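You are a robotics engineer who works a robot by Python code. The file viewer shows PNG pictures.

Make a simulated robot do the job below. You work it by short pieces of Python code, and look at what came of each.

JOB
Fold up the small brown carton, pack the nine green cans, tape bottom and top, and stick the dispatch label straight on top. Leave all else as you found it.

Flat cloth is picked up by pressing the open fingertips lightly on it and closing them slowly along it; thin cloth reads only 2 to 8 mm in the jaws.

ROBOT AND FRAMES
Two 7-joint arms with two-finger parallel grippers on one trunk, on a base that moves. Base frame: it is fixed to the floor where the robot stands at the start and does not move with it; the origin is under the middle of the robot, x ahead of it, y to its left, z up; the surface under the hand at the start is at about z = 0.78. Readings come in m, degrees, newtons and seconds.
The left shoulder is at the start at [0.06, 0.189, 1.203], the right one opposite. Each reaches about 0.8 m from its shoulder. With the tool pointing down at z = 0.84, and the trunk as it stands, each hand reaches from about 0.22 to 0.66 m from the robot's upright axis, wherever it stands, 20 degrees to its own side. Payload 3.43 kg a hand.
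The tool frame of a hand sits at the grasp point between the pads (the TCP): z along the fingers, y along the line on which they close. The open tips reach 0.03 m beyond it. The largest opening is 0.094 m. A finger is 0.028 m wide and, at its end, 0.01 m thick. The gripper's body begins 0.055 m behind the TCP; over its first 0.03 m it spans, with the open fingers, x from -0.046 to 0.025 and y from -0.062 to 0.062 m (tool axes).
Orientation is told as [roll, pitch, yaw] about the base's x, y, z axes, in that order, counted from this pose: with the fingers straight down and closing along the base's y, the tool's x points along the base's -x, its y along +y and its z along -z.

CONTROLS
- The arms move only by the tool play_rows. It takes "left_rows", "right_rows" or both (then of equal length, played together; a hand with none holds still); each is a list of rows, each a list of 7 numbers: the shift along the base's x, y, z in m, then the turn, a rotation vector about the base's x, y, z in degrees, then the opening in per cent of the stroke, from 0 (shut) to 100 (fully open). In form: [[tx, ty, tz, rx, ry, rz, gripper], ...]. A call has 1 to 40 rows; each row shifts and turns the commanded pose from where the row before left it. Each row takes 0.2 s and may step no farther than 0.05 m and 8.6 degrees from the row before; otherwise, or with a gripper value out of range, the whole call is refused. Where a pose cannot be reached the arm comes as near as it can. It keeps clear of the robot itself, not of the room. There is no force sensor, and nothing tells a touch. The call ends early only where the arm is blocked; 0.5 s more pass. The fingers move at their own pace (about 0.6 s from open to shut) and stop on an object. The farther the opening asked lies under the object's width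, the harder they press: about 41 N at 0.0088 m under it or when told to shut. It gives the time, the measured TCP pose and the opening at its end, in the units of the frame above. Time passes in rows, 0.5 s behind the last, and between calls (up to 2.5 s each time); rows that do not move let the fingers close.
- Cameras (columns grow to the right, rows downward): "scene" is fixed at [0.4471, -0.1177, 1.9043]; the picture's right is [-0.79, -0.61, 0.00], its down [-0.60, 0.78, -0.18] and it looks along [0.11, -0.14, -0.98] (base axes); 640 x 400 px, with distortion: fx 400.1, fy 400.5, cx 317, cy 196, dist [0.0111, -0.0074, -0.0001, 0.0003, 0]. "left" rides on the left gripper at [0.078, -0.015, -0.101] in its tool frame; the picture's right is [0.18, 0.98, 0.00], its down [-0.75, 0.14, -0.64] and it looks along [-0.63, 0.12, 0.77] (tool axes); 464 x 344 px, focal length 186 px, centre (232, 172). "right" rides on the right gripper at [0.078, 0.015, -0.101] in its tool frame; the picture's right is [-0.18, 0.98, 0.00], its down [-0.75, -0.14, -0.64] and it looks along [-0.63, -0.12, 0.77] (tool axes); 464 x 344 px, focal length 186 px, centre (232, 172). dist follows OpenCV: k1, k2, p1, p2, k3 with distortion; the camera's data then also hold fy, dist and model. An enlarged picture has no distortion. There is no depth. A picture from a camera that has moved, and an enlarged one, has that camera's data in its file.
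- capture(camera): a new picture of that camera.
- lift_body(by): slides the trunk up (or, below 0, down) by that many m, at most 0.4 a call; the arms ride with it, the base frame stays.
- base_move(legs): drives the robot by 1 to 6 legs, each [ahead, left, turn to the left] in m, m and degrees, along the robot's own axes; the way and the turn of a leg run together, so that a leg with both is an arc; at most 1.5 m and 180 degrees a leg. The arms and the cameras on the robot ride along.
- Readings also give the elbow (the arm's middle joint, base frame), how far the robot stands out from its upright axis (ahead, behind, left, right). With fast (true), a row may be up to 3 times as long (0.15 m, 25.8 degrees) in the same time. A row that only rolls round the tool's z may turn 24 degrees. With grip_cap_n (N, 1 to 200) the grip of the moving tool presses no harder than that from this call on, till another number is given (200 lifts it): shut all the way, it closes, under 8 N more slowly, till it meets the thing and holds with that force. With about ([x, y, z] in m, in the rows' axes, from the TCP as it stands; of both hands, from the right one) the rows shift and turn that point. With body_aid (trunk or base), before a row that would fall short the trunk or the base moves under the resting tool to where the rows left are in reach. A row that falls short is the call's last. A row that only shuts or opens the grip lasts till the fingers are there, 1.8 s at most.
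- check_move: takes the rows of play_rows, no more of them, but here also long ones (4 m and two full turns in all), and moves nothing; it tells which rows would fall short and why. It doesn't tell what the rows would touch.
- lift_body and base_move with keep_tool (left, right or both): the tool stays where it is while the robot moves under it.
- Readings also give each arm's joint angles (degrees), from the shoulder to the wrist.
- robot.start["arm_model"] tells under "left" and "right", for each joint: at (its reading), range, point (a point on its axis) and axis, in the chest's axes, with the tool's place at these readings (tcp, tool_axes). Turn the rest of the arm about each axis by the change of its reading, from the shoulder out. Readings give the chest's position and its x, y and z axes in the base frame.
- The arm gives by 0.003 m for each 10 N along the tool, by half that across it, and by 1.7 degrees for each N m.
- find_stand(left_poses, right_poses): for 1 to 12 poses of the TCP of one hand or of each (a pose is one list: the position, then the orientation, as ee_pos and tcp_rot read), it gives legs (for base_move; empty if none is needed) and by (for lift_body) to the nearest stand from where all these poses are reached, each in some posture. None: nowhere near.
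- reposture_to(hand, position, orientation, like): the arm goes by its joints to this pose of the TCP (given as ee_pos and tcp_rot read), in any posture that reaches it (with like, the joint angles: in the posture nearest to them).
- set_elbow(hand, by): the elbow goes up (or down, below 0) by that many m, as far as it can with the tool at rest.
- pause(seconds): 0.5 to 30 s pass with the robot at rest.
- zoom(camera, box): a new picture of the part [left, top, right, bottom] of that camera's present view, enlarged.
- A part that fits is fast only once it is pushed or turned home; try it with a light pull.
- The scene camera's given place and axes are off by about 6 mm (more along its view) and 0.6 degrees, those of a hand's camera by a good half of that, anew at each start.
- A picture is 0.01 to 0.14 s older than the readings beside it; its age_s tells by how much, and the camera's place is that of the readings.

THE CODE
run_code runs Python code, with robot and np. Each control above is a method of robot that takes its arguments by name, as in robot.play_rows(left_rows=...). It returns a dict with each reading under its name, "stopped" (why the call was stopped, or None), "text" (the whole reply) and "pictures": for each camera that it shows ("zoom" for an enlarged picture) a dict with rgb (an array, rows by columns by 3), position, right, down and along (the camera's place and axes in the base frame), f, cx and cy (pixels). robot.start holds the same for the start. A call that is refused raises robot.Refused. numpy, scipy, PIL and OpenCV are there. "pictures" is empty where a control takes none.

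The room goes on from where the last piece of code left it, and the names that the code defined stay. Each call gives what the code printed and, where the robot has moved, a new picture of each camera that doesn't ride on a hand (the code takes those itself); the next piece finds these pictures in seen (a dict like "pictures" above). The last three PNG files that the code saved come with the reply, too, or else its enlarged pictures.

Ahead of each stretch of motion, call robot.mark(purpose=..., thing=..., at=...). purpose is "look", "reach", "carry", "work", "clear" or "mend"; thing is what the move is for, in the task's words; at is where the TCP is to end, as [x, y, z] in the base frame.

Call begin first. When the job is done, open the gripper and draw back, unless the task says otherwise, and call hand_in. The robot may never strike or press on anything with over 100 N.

Request:
begin()

```text
The code runs in /workdir/runs/start0.
time: 0.0
left_ee_pos: [0.4488, 0.198, 1.0022]
left_tcp_rot: [0.1, 0.1, 0.0]
left_gripper_width: 0.094
left_joint angles: [1.4, 27.8, 21.3, 99.4, 0.0, 31.5, -1.4]
left_elbow: [0.2761, 0.1956, 1.4207]
right_ee_pos: [0.2389, -0.5, 1.0006]
right_tcp_rot: [0.0, 0.1, 0.0]
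right_gripper_width: 0.094
right_joint angles: [60.2, 21.4, 27.1, 103.6, 0.0, 27.9, -60.2]
right_elbow: [0.1574, -0.3607, 1.4319]
trunk travel left (down, up): [-0.775, 0.215]
robot x, y, heading: [-0.0018, 0.0005, 0.2]
stands out: [0.495, 0.23, 0.26, 0.562]
chest position: [0.0004, -0.0011, 1.2026]
chest axes: [[1.0, 0.0, -0.0012], [0.0, 1.0, 0.0009], [0.0012, -0.0009, 1.0]]
at 0 s; pictures: scene
```

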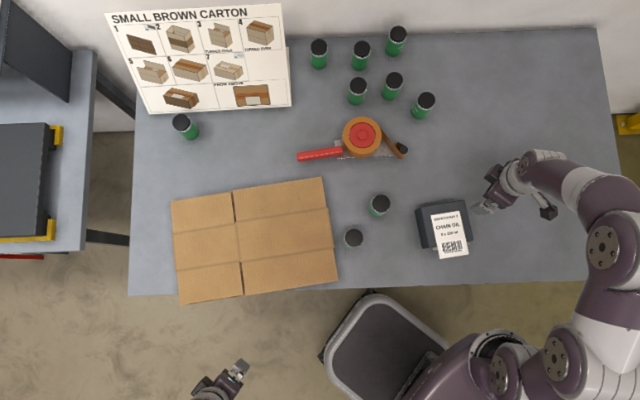

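```python
from PIL import Image
print(robot.start.keys())
print(robot.start['text'])
print(robot.start['arm_model'])
def save(p,name,scale=1):
    im=Image.fromarray(p['rgb'])
    if scale!=1: im=im.resize((int(im.width*scale),int(im.height*scale)),Image.LANCZOS)
    im.save(name)
def Z(cam,box,name):
    r=robot.zoom(camera=cam,box=box); p=r['pictures']['zoom']; save(p,name); return p
p=Z('scene',[95,0,305,125],'a.png'); print(p['rgb'].shape,{k:v for k,v in p.items() if k!='rgb'})
p=Z('scene',[280,100,430,190],'b.png')
p=Z('scene',[160,165,350,315],'c.png')
```

```text
dict_keys(['stopped', 'text', 'time', 'left_ee_pos', 'left_tcp_rot', 'left_gripper_width', 'left_joint angles', 'left_elbow', 'right_ee_pos', 'right_tcp_rot', 'right_gripper_width', 'right_joint angles', 'right_elbow', 'trunk travel left (down, up)', 'robot x, y, heading', 'stands out', 'chest position', 'chest axes', 'pictures', 'arm_model'])
time: 0.0
left_ee_pos: [0.4488, 0.198, 1.0022]
left_tcp_rot: [0.1, 0.1, 0.0]
left_gripper_width: 0.094
left_joint angles: [1.4, 27.8, 21.3, 99.4, 0.0, 31.5, -1.4]
left_elbow: [0.2761, 0.1956, 1.4207]
right_ee_pos: [0.2389, -0.5, 1.0006]
right_tcp_rot: [0.0, 0.1, 0.0]
right_gripper_width: 0.094
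right_joint angles: [60.2, 21.4, 27.1, 103.6, 0.0, 27.9, -60.2]
right_elbow: [0.1574, -0.3607, 1.4319]
trunk travel left (down, up): [-0.775, 0.215]
robot x, y, heading: [-0.0018, 0.0005, 0.2]
stands out: [0.495, 0.23, 0.26, 0.562]
chest position: [0.0004, -0.0011, 1.2026]
chest axes: [[1.0, 0.0, -0.0012], [0.0, 1.0, 0.0009], [0.0012, -0.0009, 1.0]]
{'left': {'at': [1.44, 27.81, 21.28, 99.36, 0.0, 31.54, -1.44], 'range': [[-129.0, 129.0], [-18.0, 155.0], [-26.0, 95.0], [2.0, 147.0], [-164.0, 164.0], [-115.0, 55.0], [-172.0, 172.0]], 'point': [[0.0586, 0.1898, -0.0997], [0.0585, 0.1899, 0.0003], [0.1324, 0.1919, 0.1408], [0.2749, 0.1956, 0.2188], [0.3498, 0.1974, 0.1632], [0.4462, 0.1997, 0.0066], [0.4463, 0.1996, -0.0634]], 'axis': [[-0.0012, 0.0009, 1.0], [-0.0251, 0.9997, -0.0009], [-0.0251, 0.9997, -0.0009], [-0.0251, 0.9997, -0.0009], [-0.5241, -0.0124, 0.8515], [-0.0251, 0.9997, -0.0009], [-0.0014, 0.0009, 1.0]], 'slides': [False, False, False, False, False, False, False], 'tcp': [0.4465, 0.1995, -0.1984], 'tool_axes': [[-1.0, 0.0, -0.0014], [0.0, 1.0, -0.0009], [0.0014, -0.0009, -1.0]]}, 'right': {'at': [60.2, 21.43, 27.11, 103.56, 0.02, 27.9, -60.23], 'range': [[-129.0, 129.0], [-18.0, 155.0], [-26.0, 95.0], [2.0, 147.0], [-164.0, 164.0], [-115.0, 55.0], [-172.0, 172.0]], 'point': [[0.0586, -0.1878, -0.0994], [0.0585, -0.1877, 0.0006], [0.0871, -0.2379, 0.1485], [0.1576, -0.361, 0.2278], [0.193, -0.4228, 0.1677], [0.236, -0.4977, 0.0053], [0.2361, -0.4977, -0.0647]], 'axis': [[0.0012, -0.0009, -1.0], [0.8678, 0.497, 0.0006], [0.8678, 0.497, 0.0006], [0.8678, 0.497, 0.0006], [0.2337, -0.4069, -0.8831], [0.8679, 0.4967, 0.0008], [0.0014, -0.0008, -1.0]], 'slides': [False, False, False, False, False, False, False], 'tcp': [0.2363, -0.4978, -0.1997], 'tool_axes': [[-1.0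, -0.0002, -0.0014], [-0.0002, 1.0, -0.0008], [0.0014, -0.0008, -1.0]]}}
(397, 640, 3) {'position': array([ 0.4471, -0.1177,  1.9043]), 'right': array([-0.791 , -0.6118,  0.    ]), 'down': array([-0.6023,  0.7787, -0.1754]), 'along': array([ 0.1073, -0.1387, -0.9845]), 'f': 1222.2, 'cx': 676.5, 'cy': 604.7, 'age_s': 0.1}
at 0 s; pictures: a.png, b.png, c.png
```

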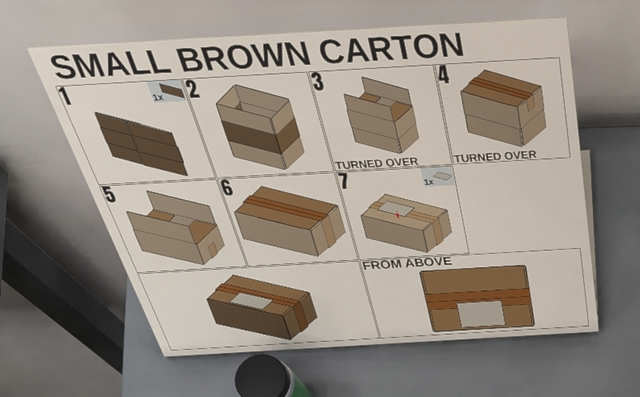

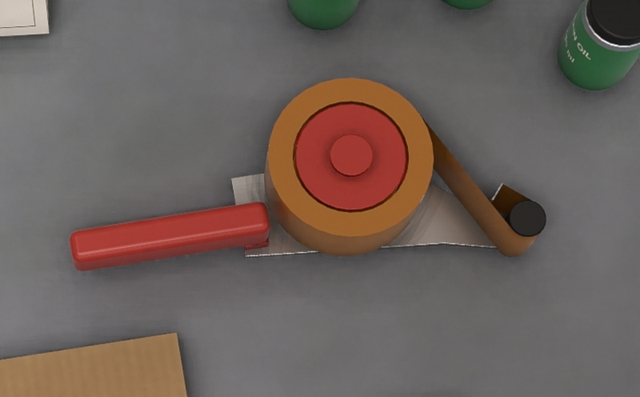

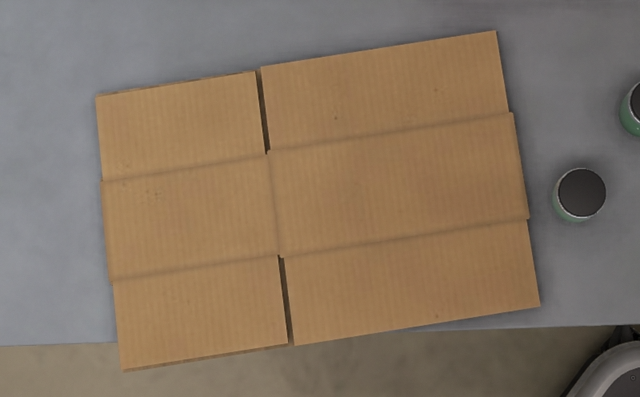

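```python
def Zs(cam,box,name,scale=1.6):
    r=robot.zoom(camera=cam,box=box); p=r['pictures']['zoom']; save(p,name,scale); return p
Zs('scene',[110,18,205,78],'a.png')
Zs('scene',[190,12,290,74],'b.png')
Zs('scene',[135,52,290,118],'c.png')
```

```text
at 0 s; pictures: a.png, b.png, c.png
```

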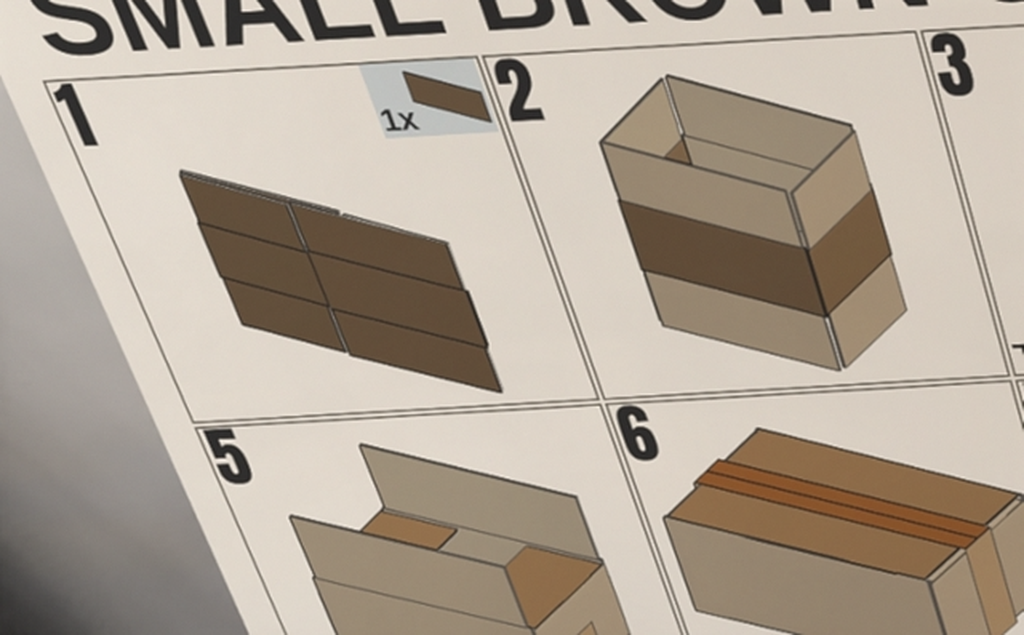

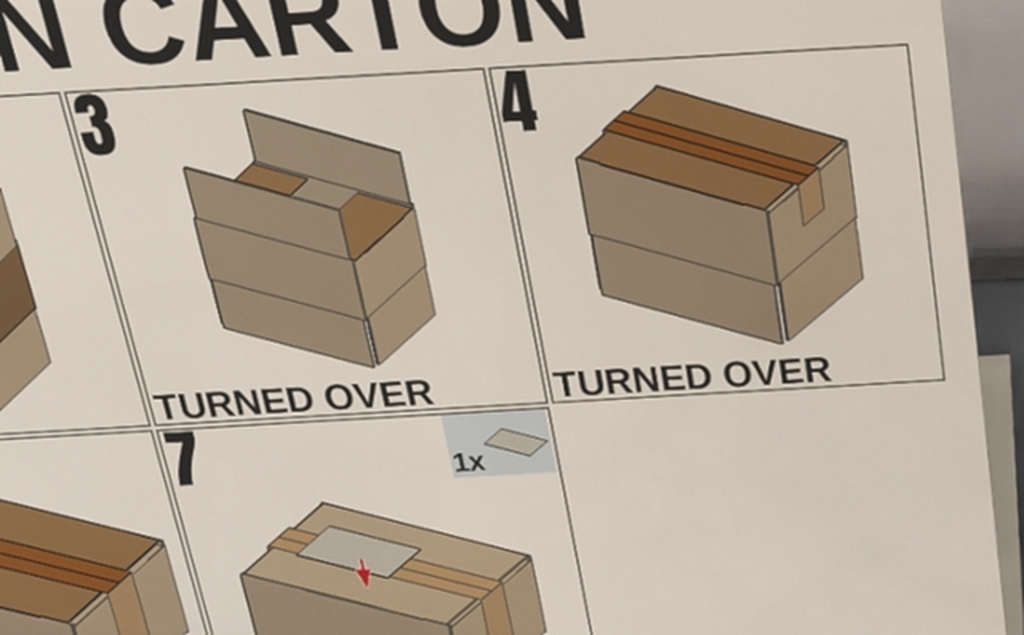

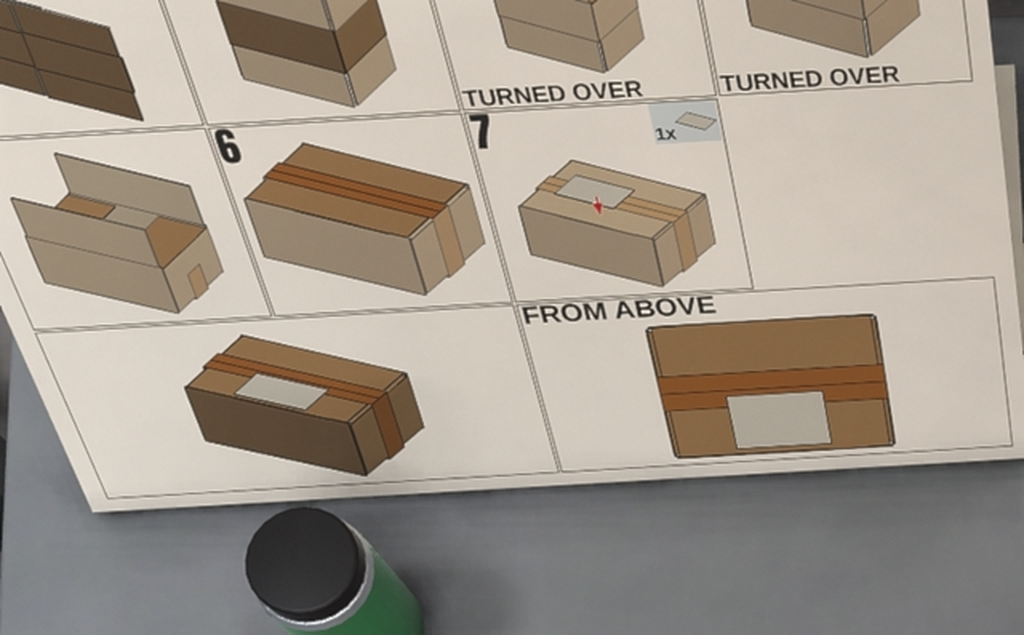

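```python
Zs('scene',[395,185,515,270],'a.png')
p=robot.capture(camera='left')['pictures']['left']; save(p,'b.png',2); print({k:v for k,v in p.items() if k!='rgb'})
p=robot.capture(camera='right')['pictures']['right']; save(p,'c.png',2);print({k:v for k,v in p.items() if k!='rgb'})
```

```text
{'position': array([0.3727, 0.1818, 1.1041]), 'right': array([-0.1837,  0.983 ,  0.0016]), 'down': array([0.7547, 0.1399, 0.641 ]), 'along': array([ 0.6298,  0.119 , -0.7675]), 'f': 185.5, 'cx': 232.0, 'cy': 172.0, 'age_s': 0.07}
{'position': array([ 0.1614, -0.4853,  1.1025]), 'right': array([1.860e-01, 9.825e-01, 1.000e-04]), 'down': array([ 0.7539, -0.1428,  0.6413]), 'along': array([ 0.6301, -0.1192, -0.7673]), 'f': 185.5, 'cx': 232.0, 'cy': 172.0, 'age_s': 0.074}
at 0 s; pictures: a.png, b.png, c.png
```

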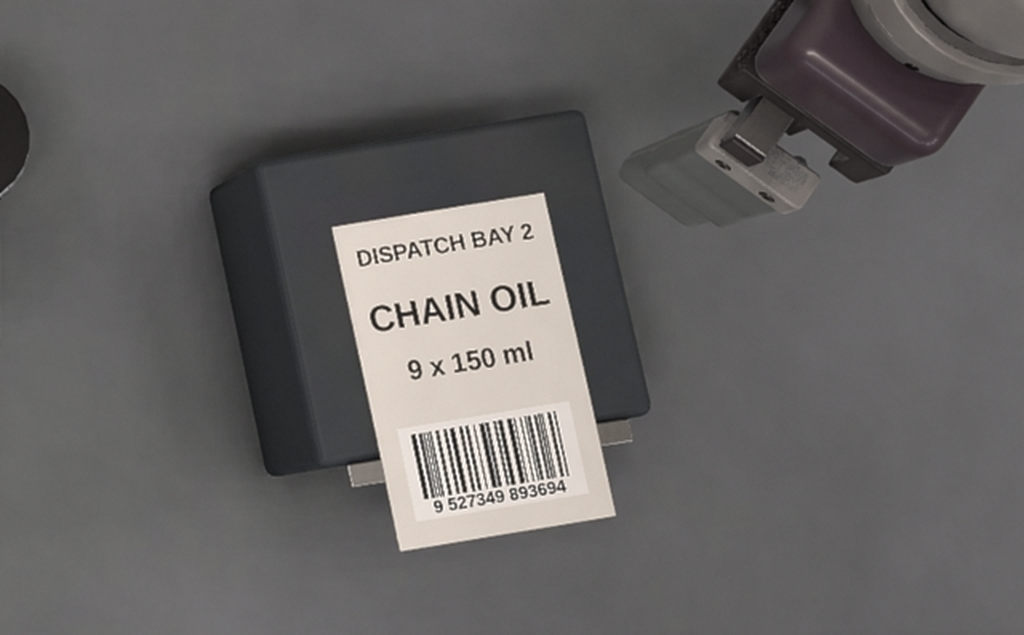

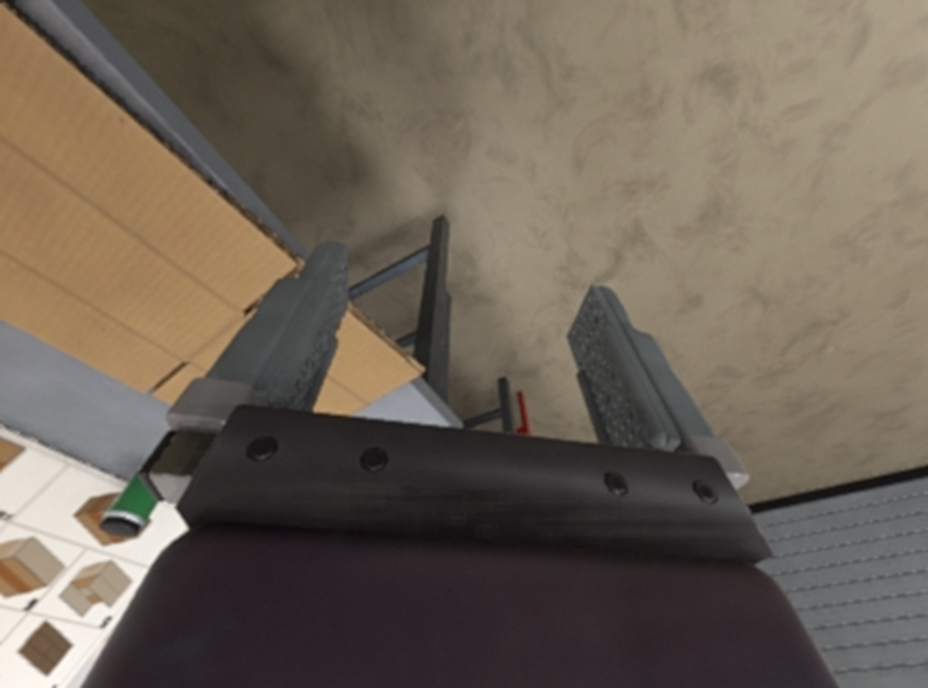

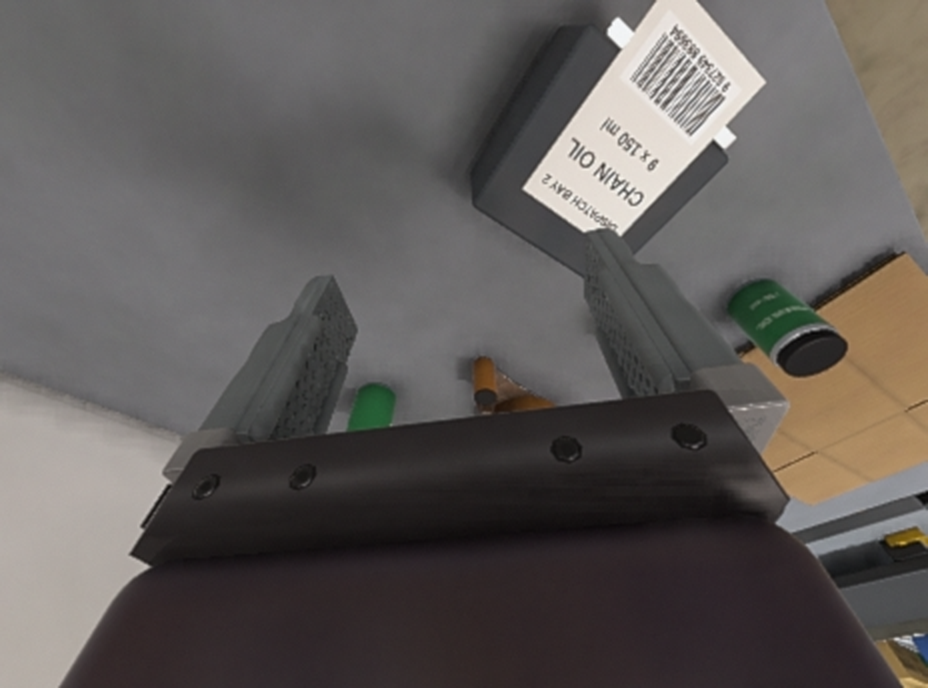

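```python
import cv2
from scipy.spatial.transform import Rotation as Rot
np.set_printoptions(precision=4,suppress=True,linewidth=160)
def ray(p,u,v):
    if 'dist' in p and p['dist'] is not None:
        K=np.array([[p['f'],0,p['cx']],[0,p.get('fy',p['f']),p['cy']],[0,0,1.]])
        x,y=cv2.undistortPoints(np.array([[[u,v]]],float),K,np.array(p['dist'],float))[0,0]
    else:
        x=(u-p['cx'])/p['f']; y=(v-p['cy'])/p['f']
    d=np.array(p['along'])+x*np.array(p['right'])+y*np.array(p['down'])
    return np.array(p['position']),d/np.linalg.norm(d)
def bp(p,u,v,z):
    o,d=ray(p,u,v); return o+d*(z-o[2])/d[2]
def proj(p,X):
    X=np.atleast_2d(X)-np.array(p['position'])
    c=np.stack([X@p['right'],X@p['down'],X@p['along']],1)
    x=c[:,0]/c[:,2]; y=c[:,1]/c[:,2]
    if 'dist' in p and p['dist'] is not None:
        k1,k2,p1,p2,k3=p['dist']; r2=x*x+y*y; s=1+k1*r2+k2*r2**2+k3*r2**3
        x,y=x*s+2*p1*x*y+p2*(r2+2*x*x), y*s+p1*(r2+2*y*y)+2*p2*x*y
    return np.stack([p['cx']+p['f']*x,p['cy']+p.get('fy',p['f'])*y],1)
def tri(*obs):
    A=np.zeros((3,3));b=np.zeros(3);rs=[]
    for p,u,v in obs:
        o,d=ray(p,u,v);M=np.eye(3)-np.outer(d,d);A+=M;b+=M@o;rs.append((o,d))
    X=np.linalg.solve(A,b)
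    return X,[round(float(np.linalg.norm(np.cross(X-o,d))),4) for o,d in rs]
S0=robot.capture(camera='scene')['pictures']['scene']
print({k:v for k,v in S0.items() if k!='rgb'})
for n,(u,v) in dict(tFL=(128,295),tFR=(590,281),tBR=(597,27),tBm=(300,34),c1=(171,199),c2=(322,177),c3=(339,281),c4=(179,304)).items():
    print(n,bp(S0,u,v,0.78))
L0=robot.capture(camera='left')['pictures']['left']; R0=robot.capture(camera='right')['pictures']['right']
save(S0,'a.png',2)
```

```text
{'position': array([ 0.4471, -0.1177,  1.9043]), 'right': array([-0.791 , -0.6118,  0.    ]), 'down': array([-0.6023,  0.7787, -0.1754]), 'along': array([ 0.1073, -0.1387, -0.9845]), 'f': 400.1, 'cx': 317.0, 'cy': 196.0, 'fy': 400.5, 'dist': array([ 0.0111, -0.0074, -0.0001,  0.0003,  0.    ]), 'model': 'radial', 'age_s': 0.1}
tFL [0.8099 0.2562 0.78  ]
tFR [-0.1664 -0.5466  0.78  ]
tBR [ 0.2118 -1.2185  0.78  ]
tBm [ 0.9197 -0.6433  0.78  ]
c1 [ 0.8932 -0.0149  0.78  ]
c2 [ 0.5922 -0.3288  0.78  ]
c3 [ 0.3768 -0.1255  0.78  ]
c4 [0.6842 0.1893 0.78  ]
at 0 s; pictures: a.png
```

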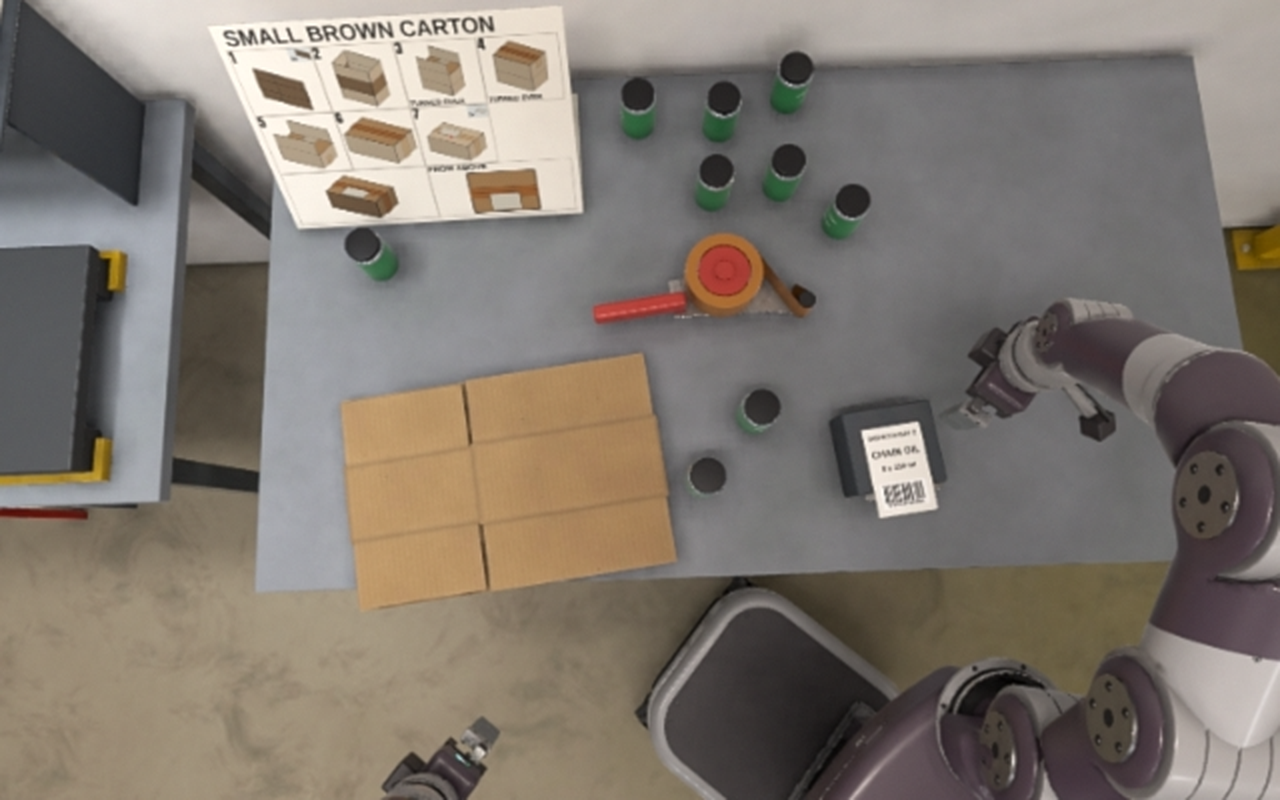

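```python
pg=Zs('scene',[330,108,420,164],'a.png',2)
pl=Zs('left',[0,0,230,215],'b.png',2)
pr=Zs('right',[340,100,464,260],'c.png',2)
```

```text
at 0 s; pictures: a.png, b.png, c.png
```

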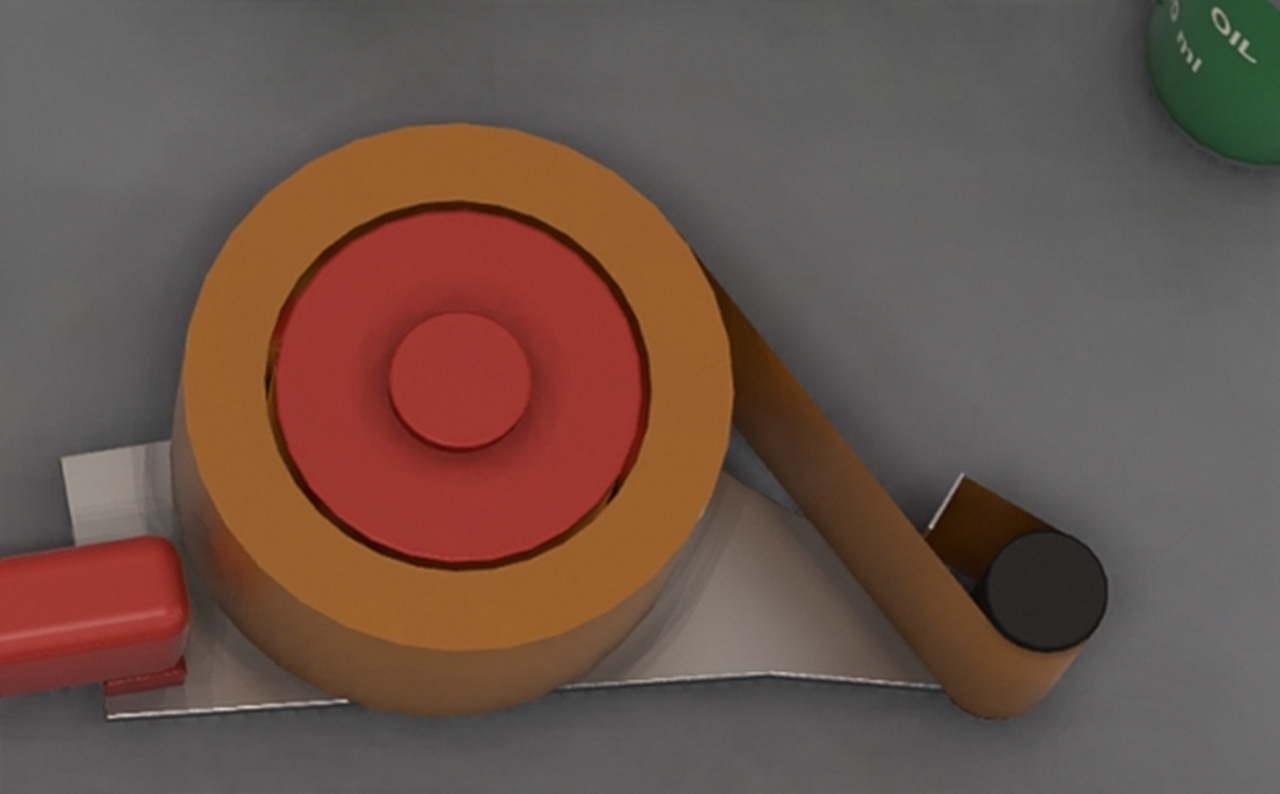

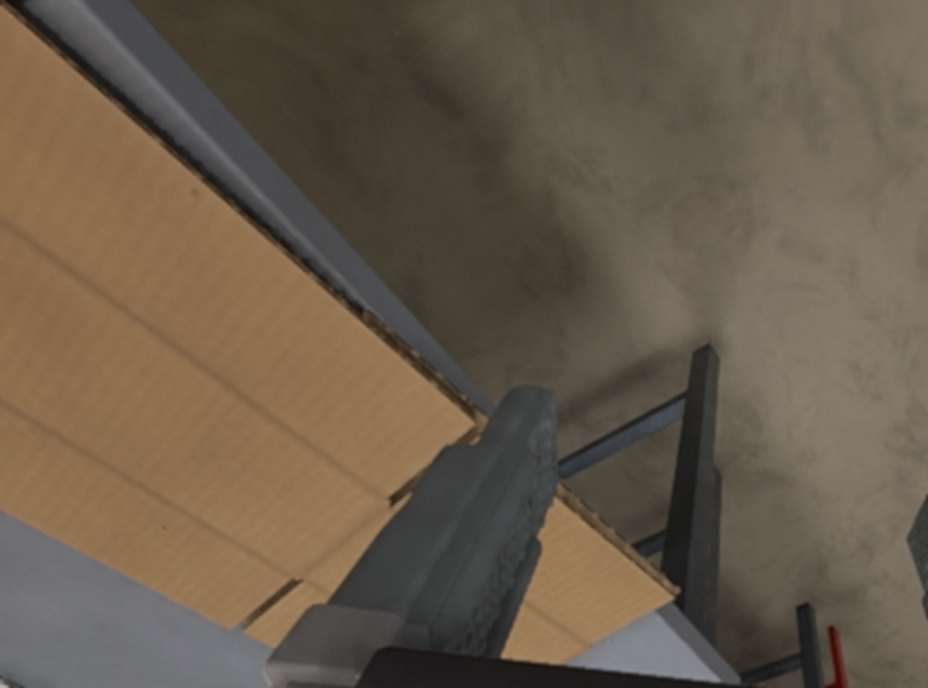

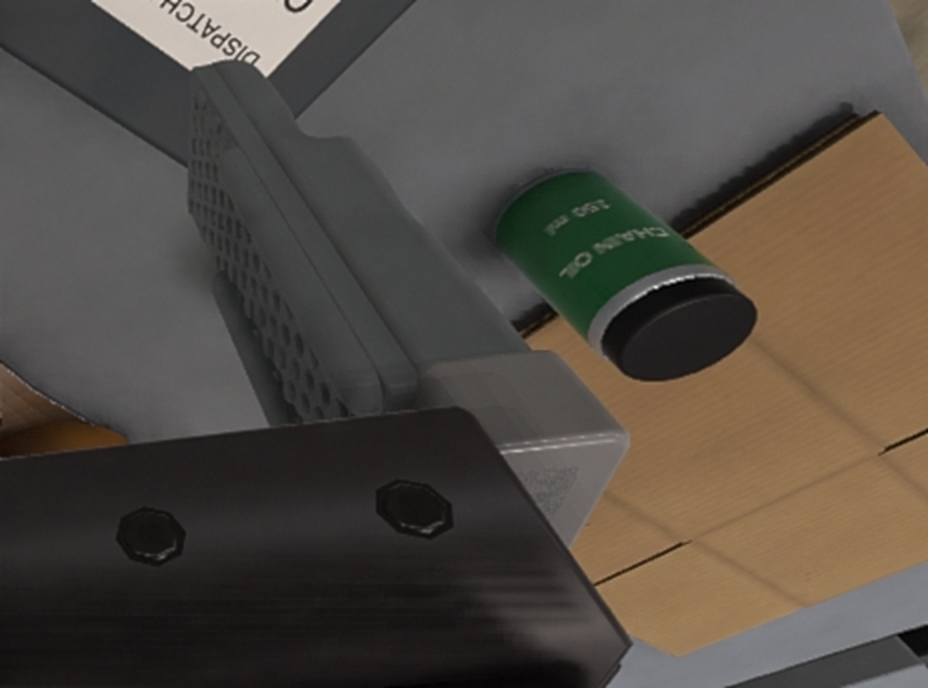

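```python
pa=Zs('left',[60,45,140,115],'a.png',2.5)
pb=Zs('left',[160,145,225,200],'b.png',2.5)
pc=Zs('left',[0,0,80,65],'c.png',2.5)
```

```text
at 0 s; pictures: a.png, b.png, c.png
```

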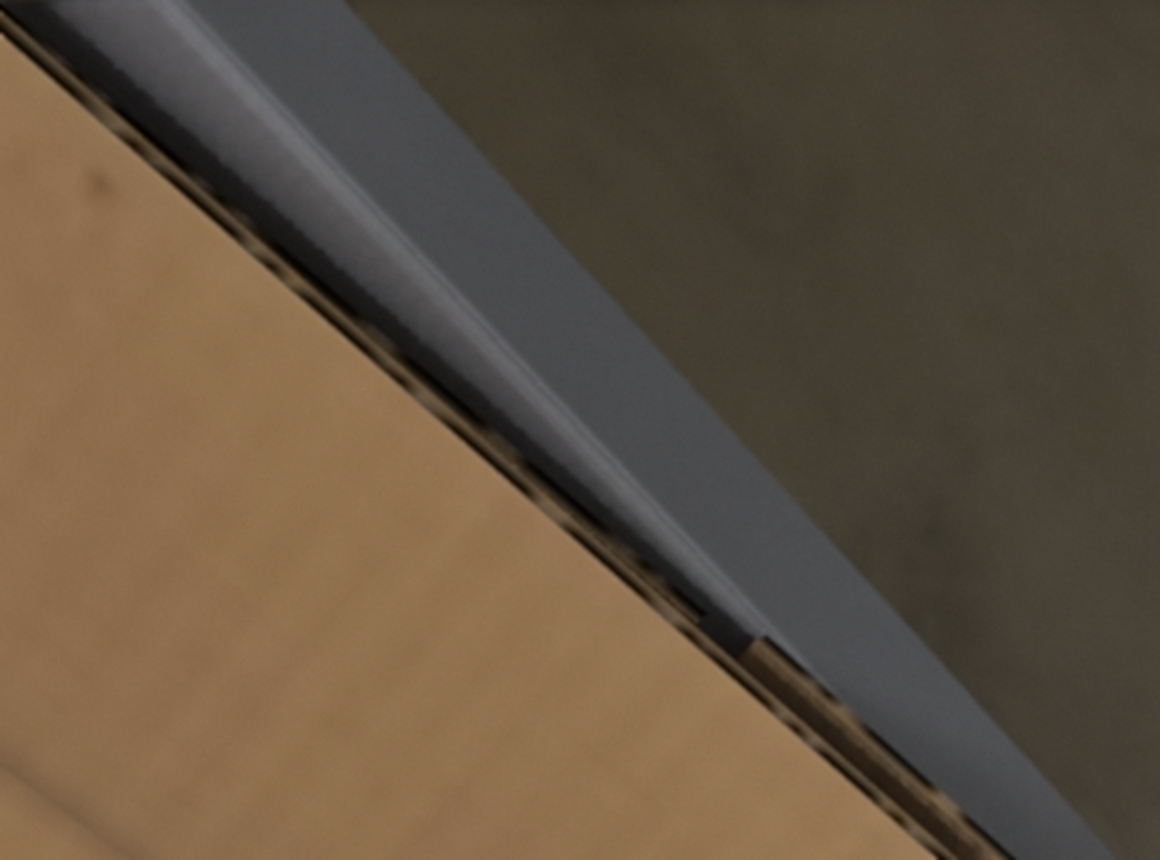

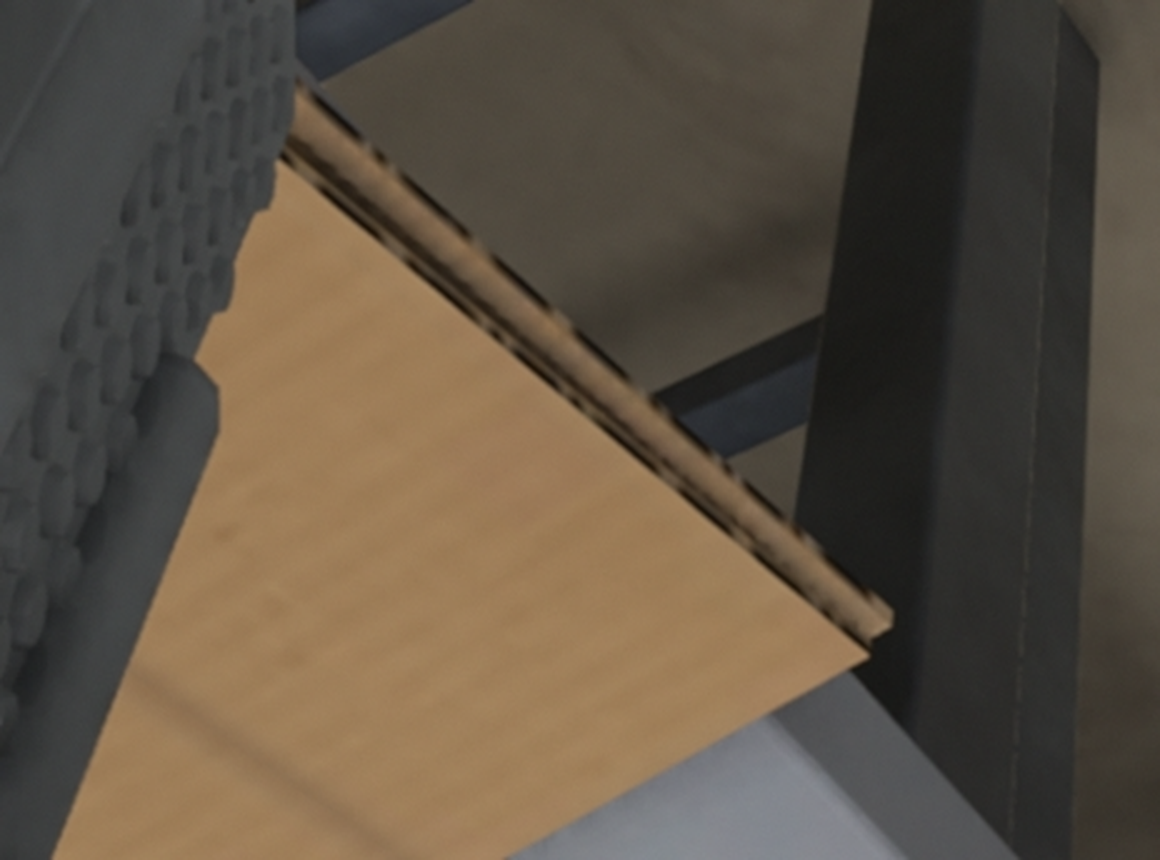

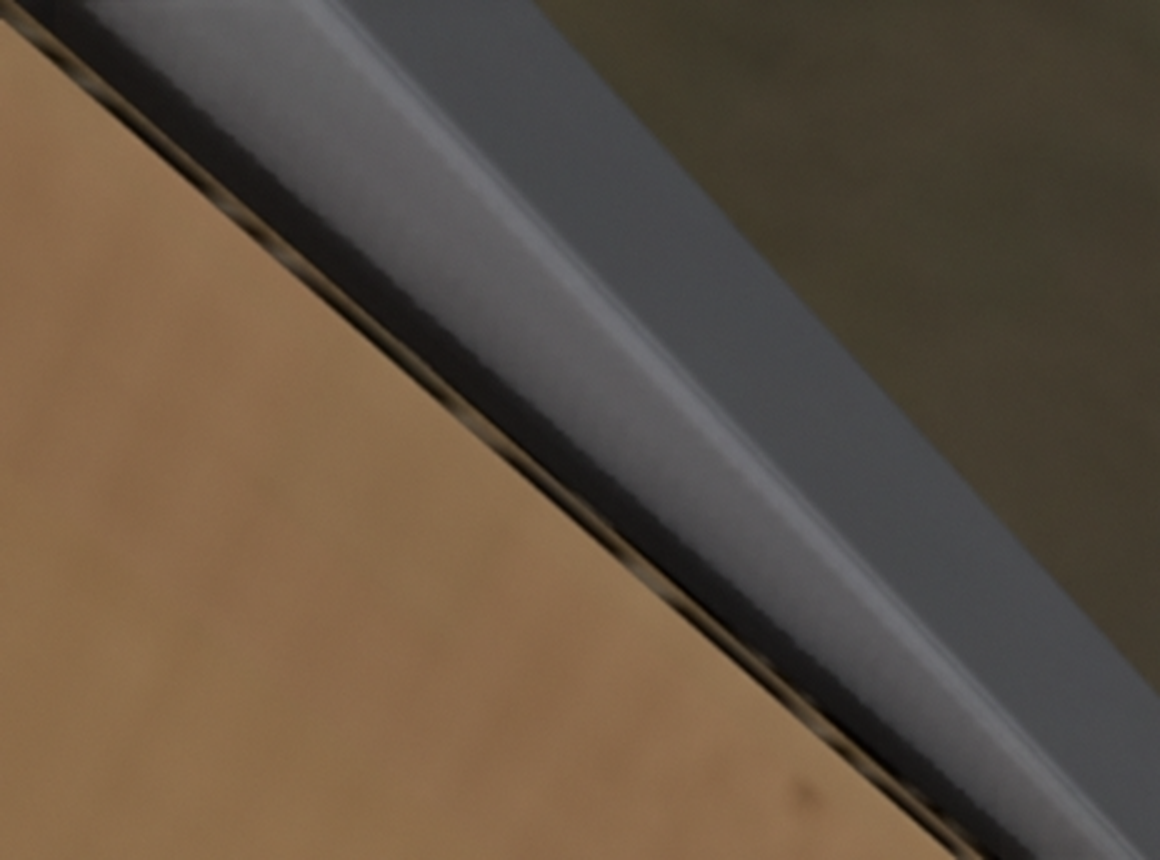

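```python
e=bp(S0,128,295,.78)-bp(S0,590,281,.78); TH=np.degrees(np.arctan2(e[1],e[0]))-90; print('heading',TH)
TH=-50.6
RT=Rot.from_euler('z',TH,degrees=True).as_matrix()   # table axes -> base
def T2B(p): return np.asarray(p,float)@RT.T
def B2T(p): return np.asarray(p,float)@RT
from PIL import ImageDraw
def topview(name,xr,yr,z,res=0.0006,grid=0.05,cam='scene',pic=None,marks=()):
    # picture up = +X_T, picture left = +Y_T
    xs=np.arange(xr[1],xr[0],-res); ys=np.arange(yr[1],yr[0],-res)
    YY,XX=np.meshgrid(ys,xs); P=T2B(np.stack([XX.ravel(),YY.ravel(),np.full(XX.size,z)],1))
    if pic is None:
        full=robot.capture(camera=cam)['pictures'][cam]
        uv=proj(full,P); H,W=full['rgb'].shape[:2]
        box=[int(max(0,uv[:,0].min()-2)),int(max(0,uv[:,1].min()-2)),int(min(W,uv[:,0].max()+3)),int(min(H,uv[:,1].max()+3))]
        pic=robot.zoom(camera=cam,box=box)['pictures']['zoom']
    uv=proj(pic,P).astype(np.float32)
    im=cv2.remap(pic['rgb'],uv[:,0].reshape(XX.shape)-.5,uv[:,1].reshape(XX.shape)-.5,cv2.INTER_CUBIC)
    im=Image.fromarray(im); d=ImageDraw.Draw(im,'RGBA')
    if grid:
        for x in np.arange(np.ceil(xr[0]/grid)*grid,xr[1],grid):
            r=(xr[1]-x)/res; d.line([(0,r),(im.width,r)],fill=(0,255,255,70)); d.text((2,r),'%.2f'%x,fill=(255,255,0,255))
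        for y in np.arange(np.ceil(yr[0]/grid)*grid,yr[1],grid):
            c=(yr[1]-y)/res; d.line([(c,0),(c,im.height)],fill=(0,255,255,70)); d.text((c+2,2),'%.2f'%y,fill=(255,255,0,255))
    im.save(name); return pic
topview('a.png',(0.1,1.15),(-0.65,0.85),0.78,res=0.0011,grid=0.1)
pcart=topview('b.png',(0.26,0.68),(0.10,0.64),0.787,res=0.0005)
```

```text
heading -50.56851181932793
at 0 s; pictures: a.png, b.png
```

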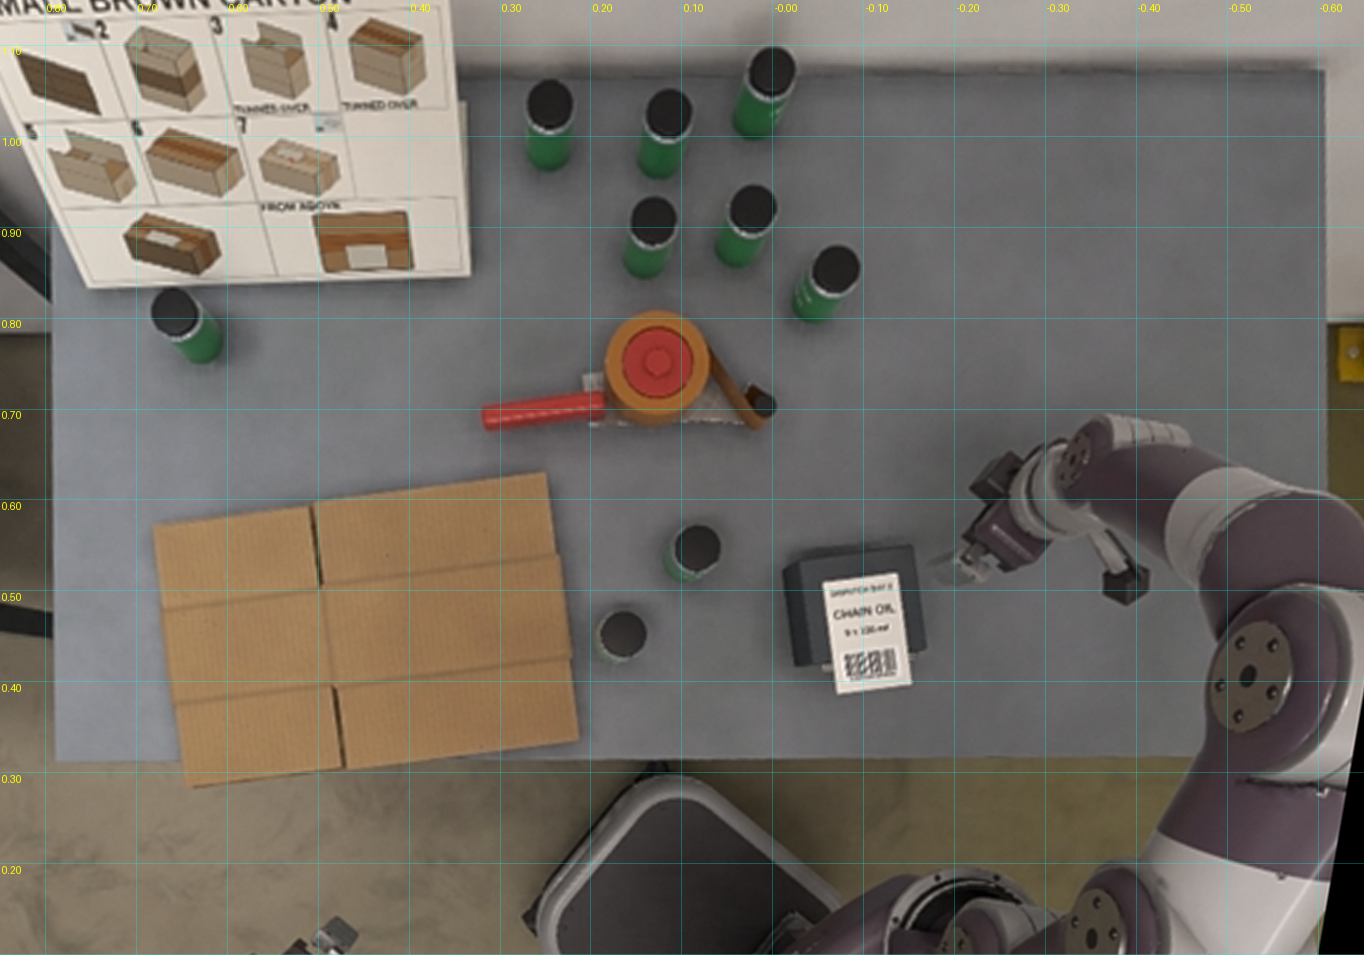

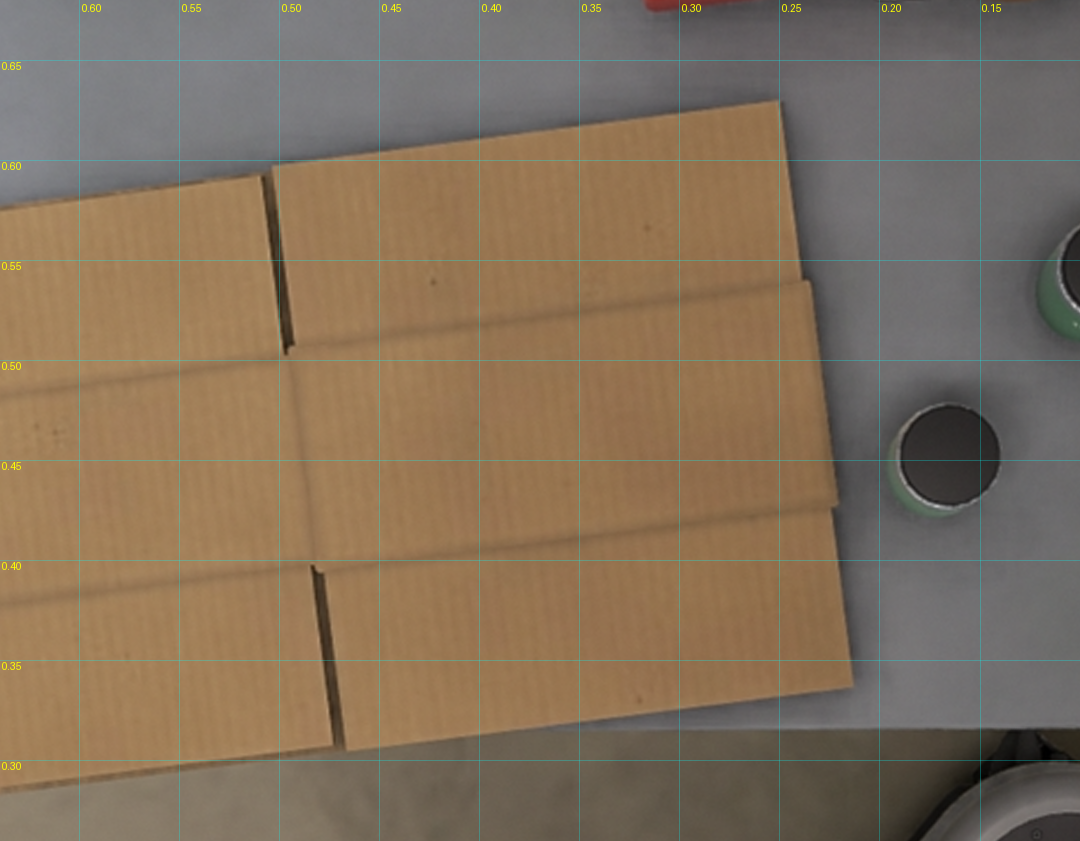

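```python
def sheet(items,name,cols=3,half=7,size=400):
    """items: (cam,u,v) in full-picture px; zoom round each; returns list of pics"""
    pics=[];W=Image.new('RGB',(cols*size,((len(items)+cols-1)//cols)*size))
    for i,(cam,u,v) in enumerate(items):
        fw,fh=(640,400) if cam=='scene' else (464,344)
        hw,hh=fw/12,fh/12
        cu=min(max(u,hw),fw-hw);cv_=min(max(v,hh),fh-hh)
        p=robot.zoom(camera=cam,box=[int(cu-hw),int(cv_-hh),int(cu+hw),int(cv_+hh)])['pictures']['zoom']
        full=robot.capture(camera=cam)['pictures'][cam]
        o,d=ray(full,u,v); c=proj(p,o+d)[0]; s=p['f']/full['f']; h=half*s
        k=size/(2*h)
        M=np.array([[k,0,size/2-k*(c[0]-.5)-.5],[0,k,size/2-k*(c[1]-.5)-.5]])
        im=cv2.warpAffine(p['rgb'],M,(size,size),flags=cv2.INTER_CUBIC)
        q=dict(p);q['rgb']=im;q['f']=p['f']*k;q['cx']=size/2+k*(p['cx']-c[0])+(i%cols)*size;q['cy']=size/2+k*(p['cy']-c[1])+(i//cols)*size
        q.pop('fy',None);q['cam']=cam
        pics.append(q);W.paste(Image.fromarray(im),((i%cols)*size,(i//cols)*size))
    d=ImageDraw.Draw(W)
    for i in range(len(items)): d.text(((i%cols)*size+4,(i//cols)*size+4),str(i)+' '+items[i][0],fill=(255,255,0))
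    W.save(name);return pics
pts={'slotN':T2B([0.395,0.48,0.787]),'slotF':T2B([0.506,0.495,0.787]),'c4':T2B([0.285,0.642,0.785]),'c3':T2B([0.337,0.214,0.785]),'c1':T2B([0.572,0.68,0.785])}
items=[]
for k in ['slotN','slotF']:
    for cam,p in (('scene',S0),('left',L0),('right',R0)):
        items.append((cam,*proj(p,pts[k])[0]))
items+= [('scene',*proj(S0,pts['c4'])[0]),('left',*proj(L0,pts['c4'])[0]),('scene',*proj(S0,pts['c3'])[0]),('right',*proj(R0,pts['c3'])[0]),('scene',*proj(S0,pts['c1'])[0]),('right',*proj(R0,pts['c1'])[0])]
P1=sheet(items,'a.png',cols=3,half=10,size=360)
```

```text
at 0 s; pictures: a.png
```

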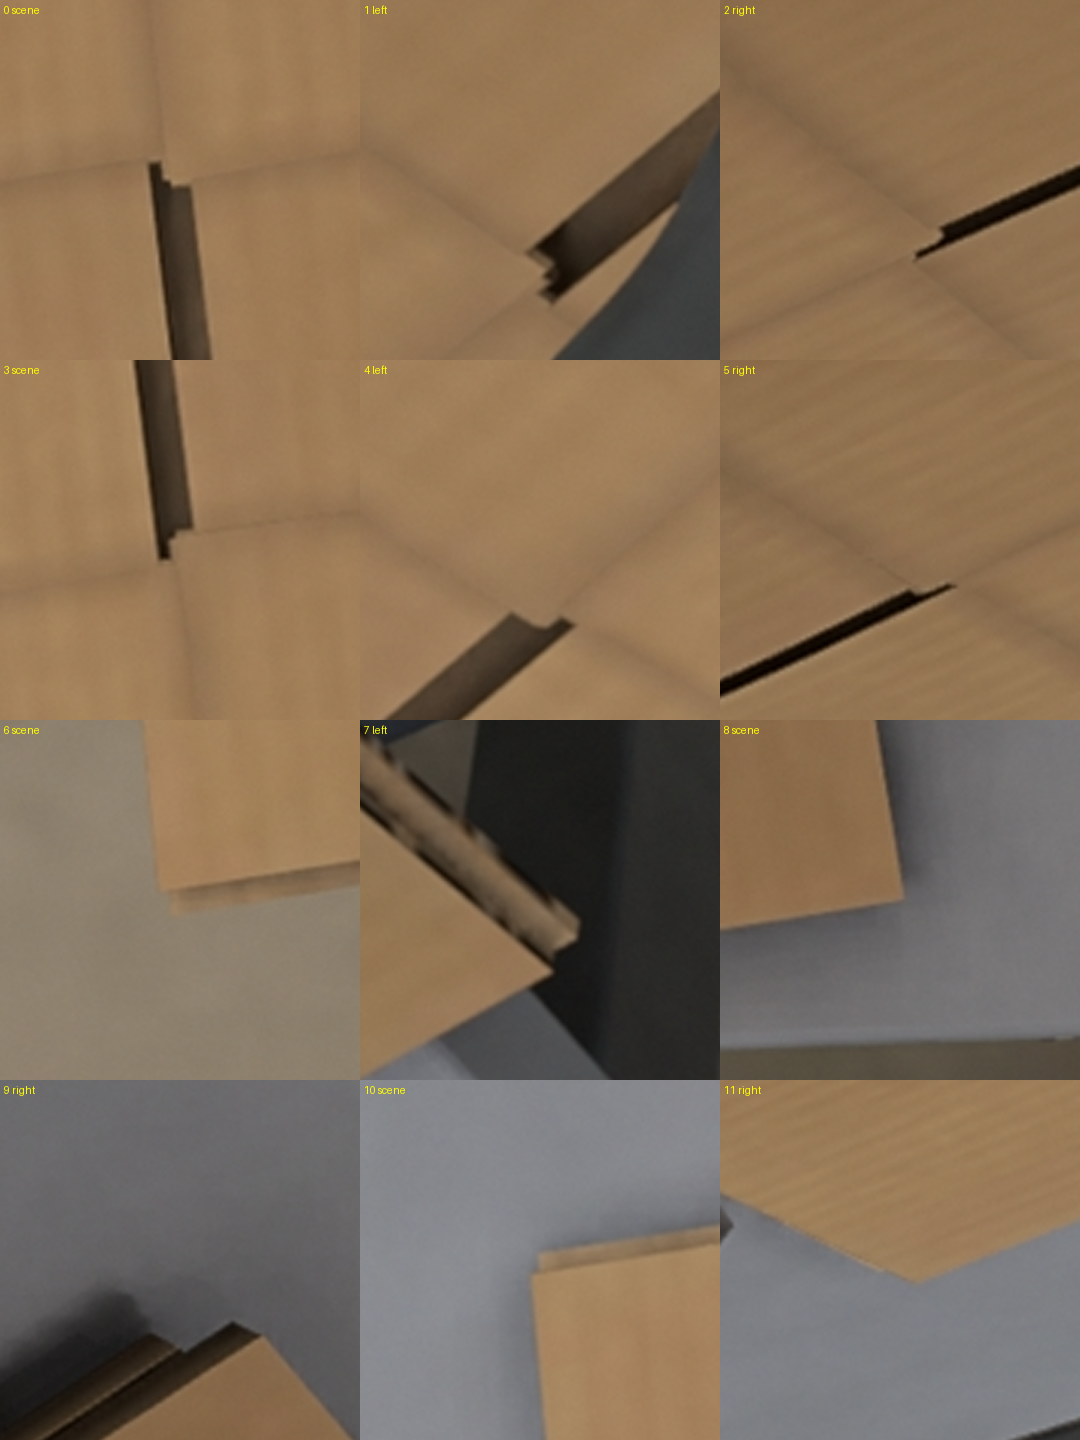

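```python
OBS=[]  # (name, pic, u, v)
def add(name,p,u,v): OBS.append((name,{k:x for k,x in p.items() if k!='rgb'},u,v))
for n,l in dict(slotN=[(0,191,185),(1,527,252),(2,941,228)],slotN2=[(0,149,163),(1,550,305),(2,916,260)],slotF=[(3,193,530),(4,512,612),(5,909,590)],slotF2=[(3,159,560),(4,576,625),(5,956,586)],
                c4=[(6,161,891),(7,554,971)],c4b=[(6,171,915),(7,578,936)],c3=[(8,904,898),(9,263,1335)],c1=[(10,531,1275),(11,917,1283)]).items():
    X,r=tri(*[(P1[i],u,v) for i,u,v in l]); print(n,B2T(X),r)
    if len(l)==3:
        for a,b in ((0,1),(0,2),(1,2)):
            X,r=tri(*[(P1[i],u,v) for i,u,v in (l[a],l[b])]); print('   ',a,b,B2T(X),r)
    for i,u,v in l: add(n,P1[i],u,v)
```

```text
slotN [0.3952 0.4803 0.7953] [0.0036, 0.0036, 0.0011]
    0 1 [0.3937 0.4798 0.7977] [0.0034, 0.0034]
    0 2 [0.3953 0.4768 0.7963] [0.0014, 0.0014]
    1 2 [0.3964 0.4838 0.794 ] [0.0009, 0.0009]
slotN2 [0.399  0.4867 0.795 ] [0.0037, 0.0036, 0.0014]
    0 1 [0.3971 0.4861 0.798 ] [0.0034, 0.0034]
    0 2 [0.3991 0.4833 0.7959] [0.0016, 0.0016]
    1 2 [0.4005 0.4902 0.7937] [0.0009, 0.0009]
slotF [0.5081 0.4949 0.7949] [0.0037, 0.0037, 0.0015]
    0 1 [0.506  0.4944 0.7974] [0.0034, 0.0034]
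    0 2 [0.5079 0.4913 0.7959] [0.0015, 0.0015]
    1 2 [0.5102 0.4987 0.7936] [0.0009, 0.0009]
slotF2 [0.5033 0.5002 0.7947] [0.0036, 0.0038, 0.0012]
    0 1 [0.5015 0.4998 0.797 ] [0.0035, 0.0035]
    0 2 [0.5031 0.4966 0.7956] [0.0012, 0.0012]
    1 2 [0.5051 0.5039 0.7934] [0.0011, 0.0011]
c4 [0.2857 0.6441 0.7941] [0.0025, 0.0025]
c4b [0.282  0.6437 0.79  ] [0.0023, 0.0023]
c3 [0.3385 0.2143 0.7972] [0.0009, 0.0009]
c1 [0.5704 0.6797 0.7894] [0.0016, 0.0016]
at 0 s; pictures: none, as the robot has not moved
```

```python
pa=Zs('right',[215,165,295,222],'a.png',2.5)
pb=Zs('scene',[372,128,424,168],'b.png',2)
pg=topview('c.png',(0.64,0.84),(-0.03,0.34),0.83,res=0.0003,grid=0.02)
```

```text
at 0 s; pictures: a.png, b.png, c.png
```

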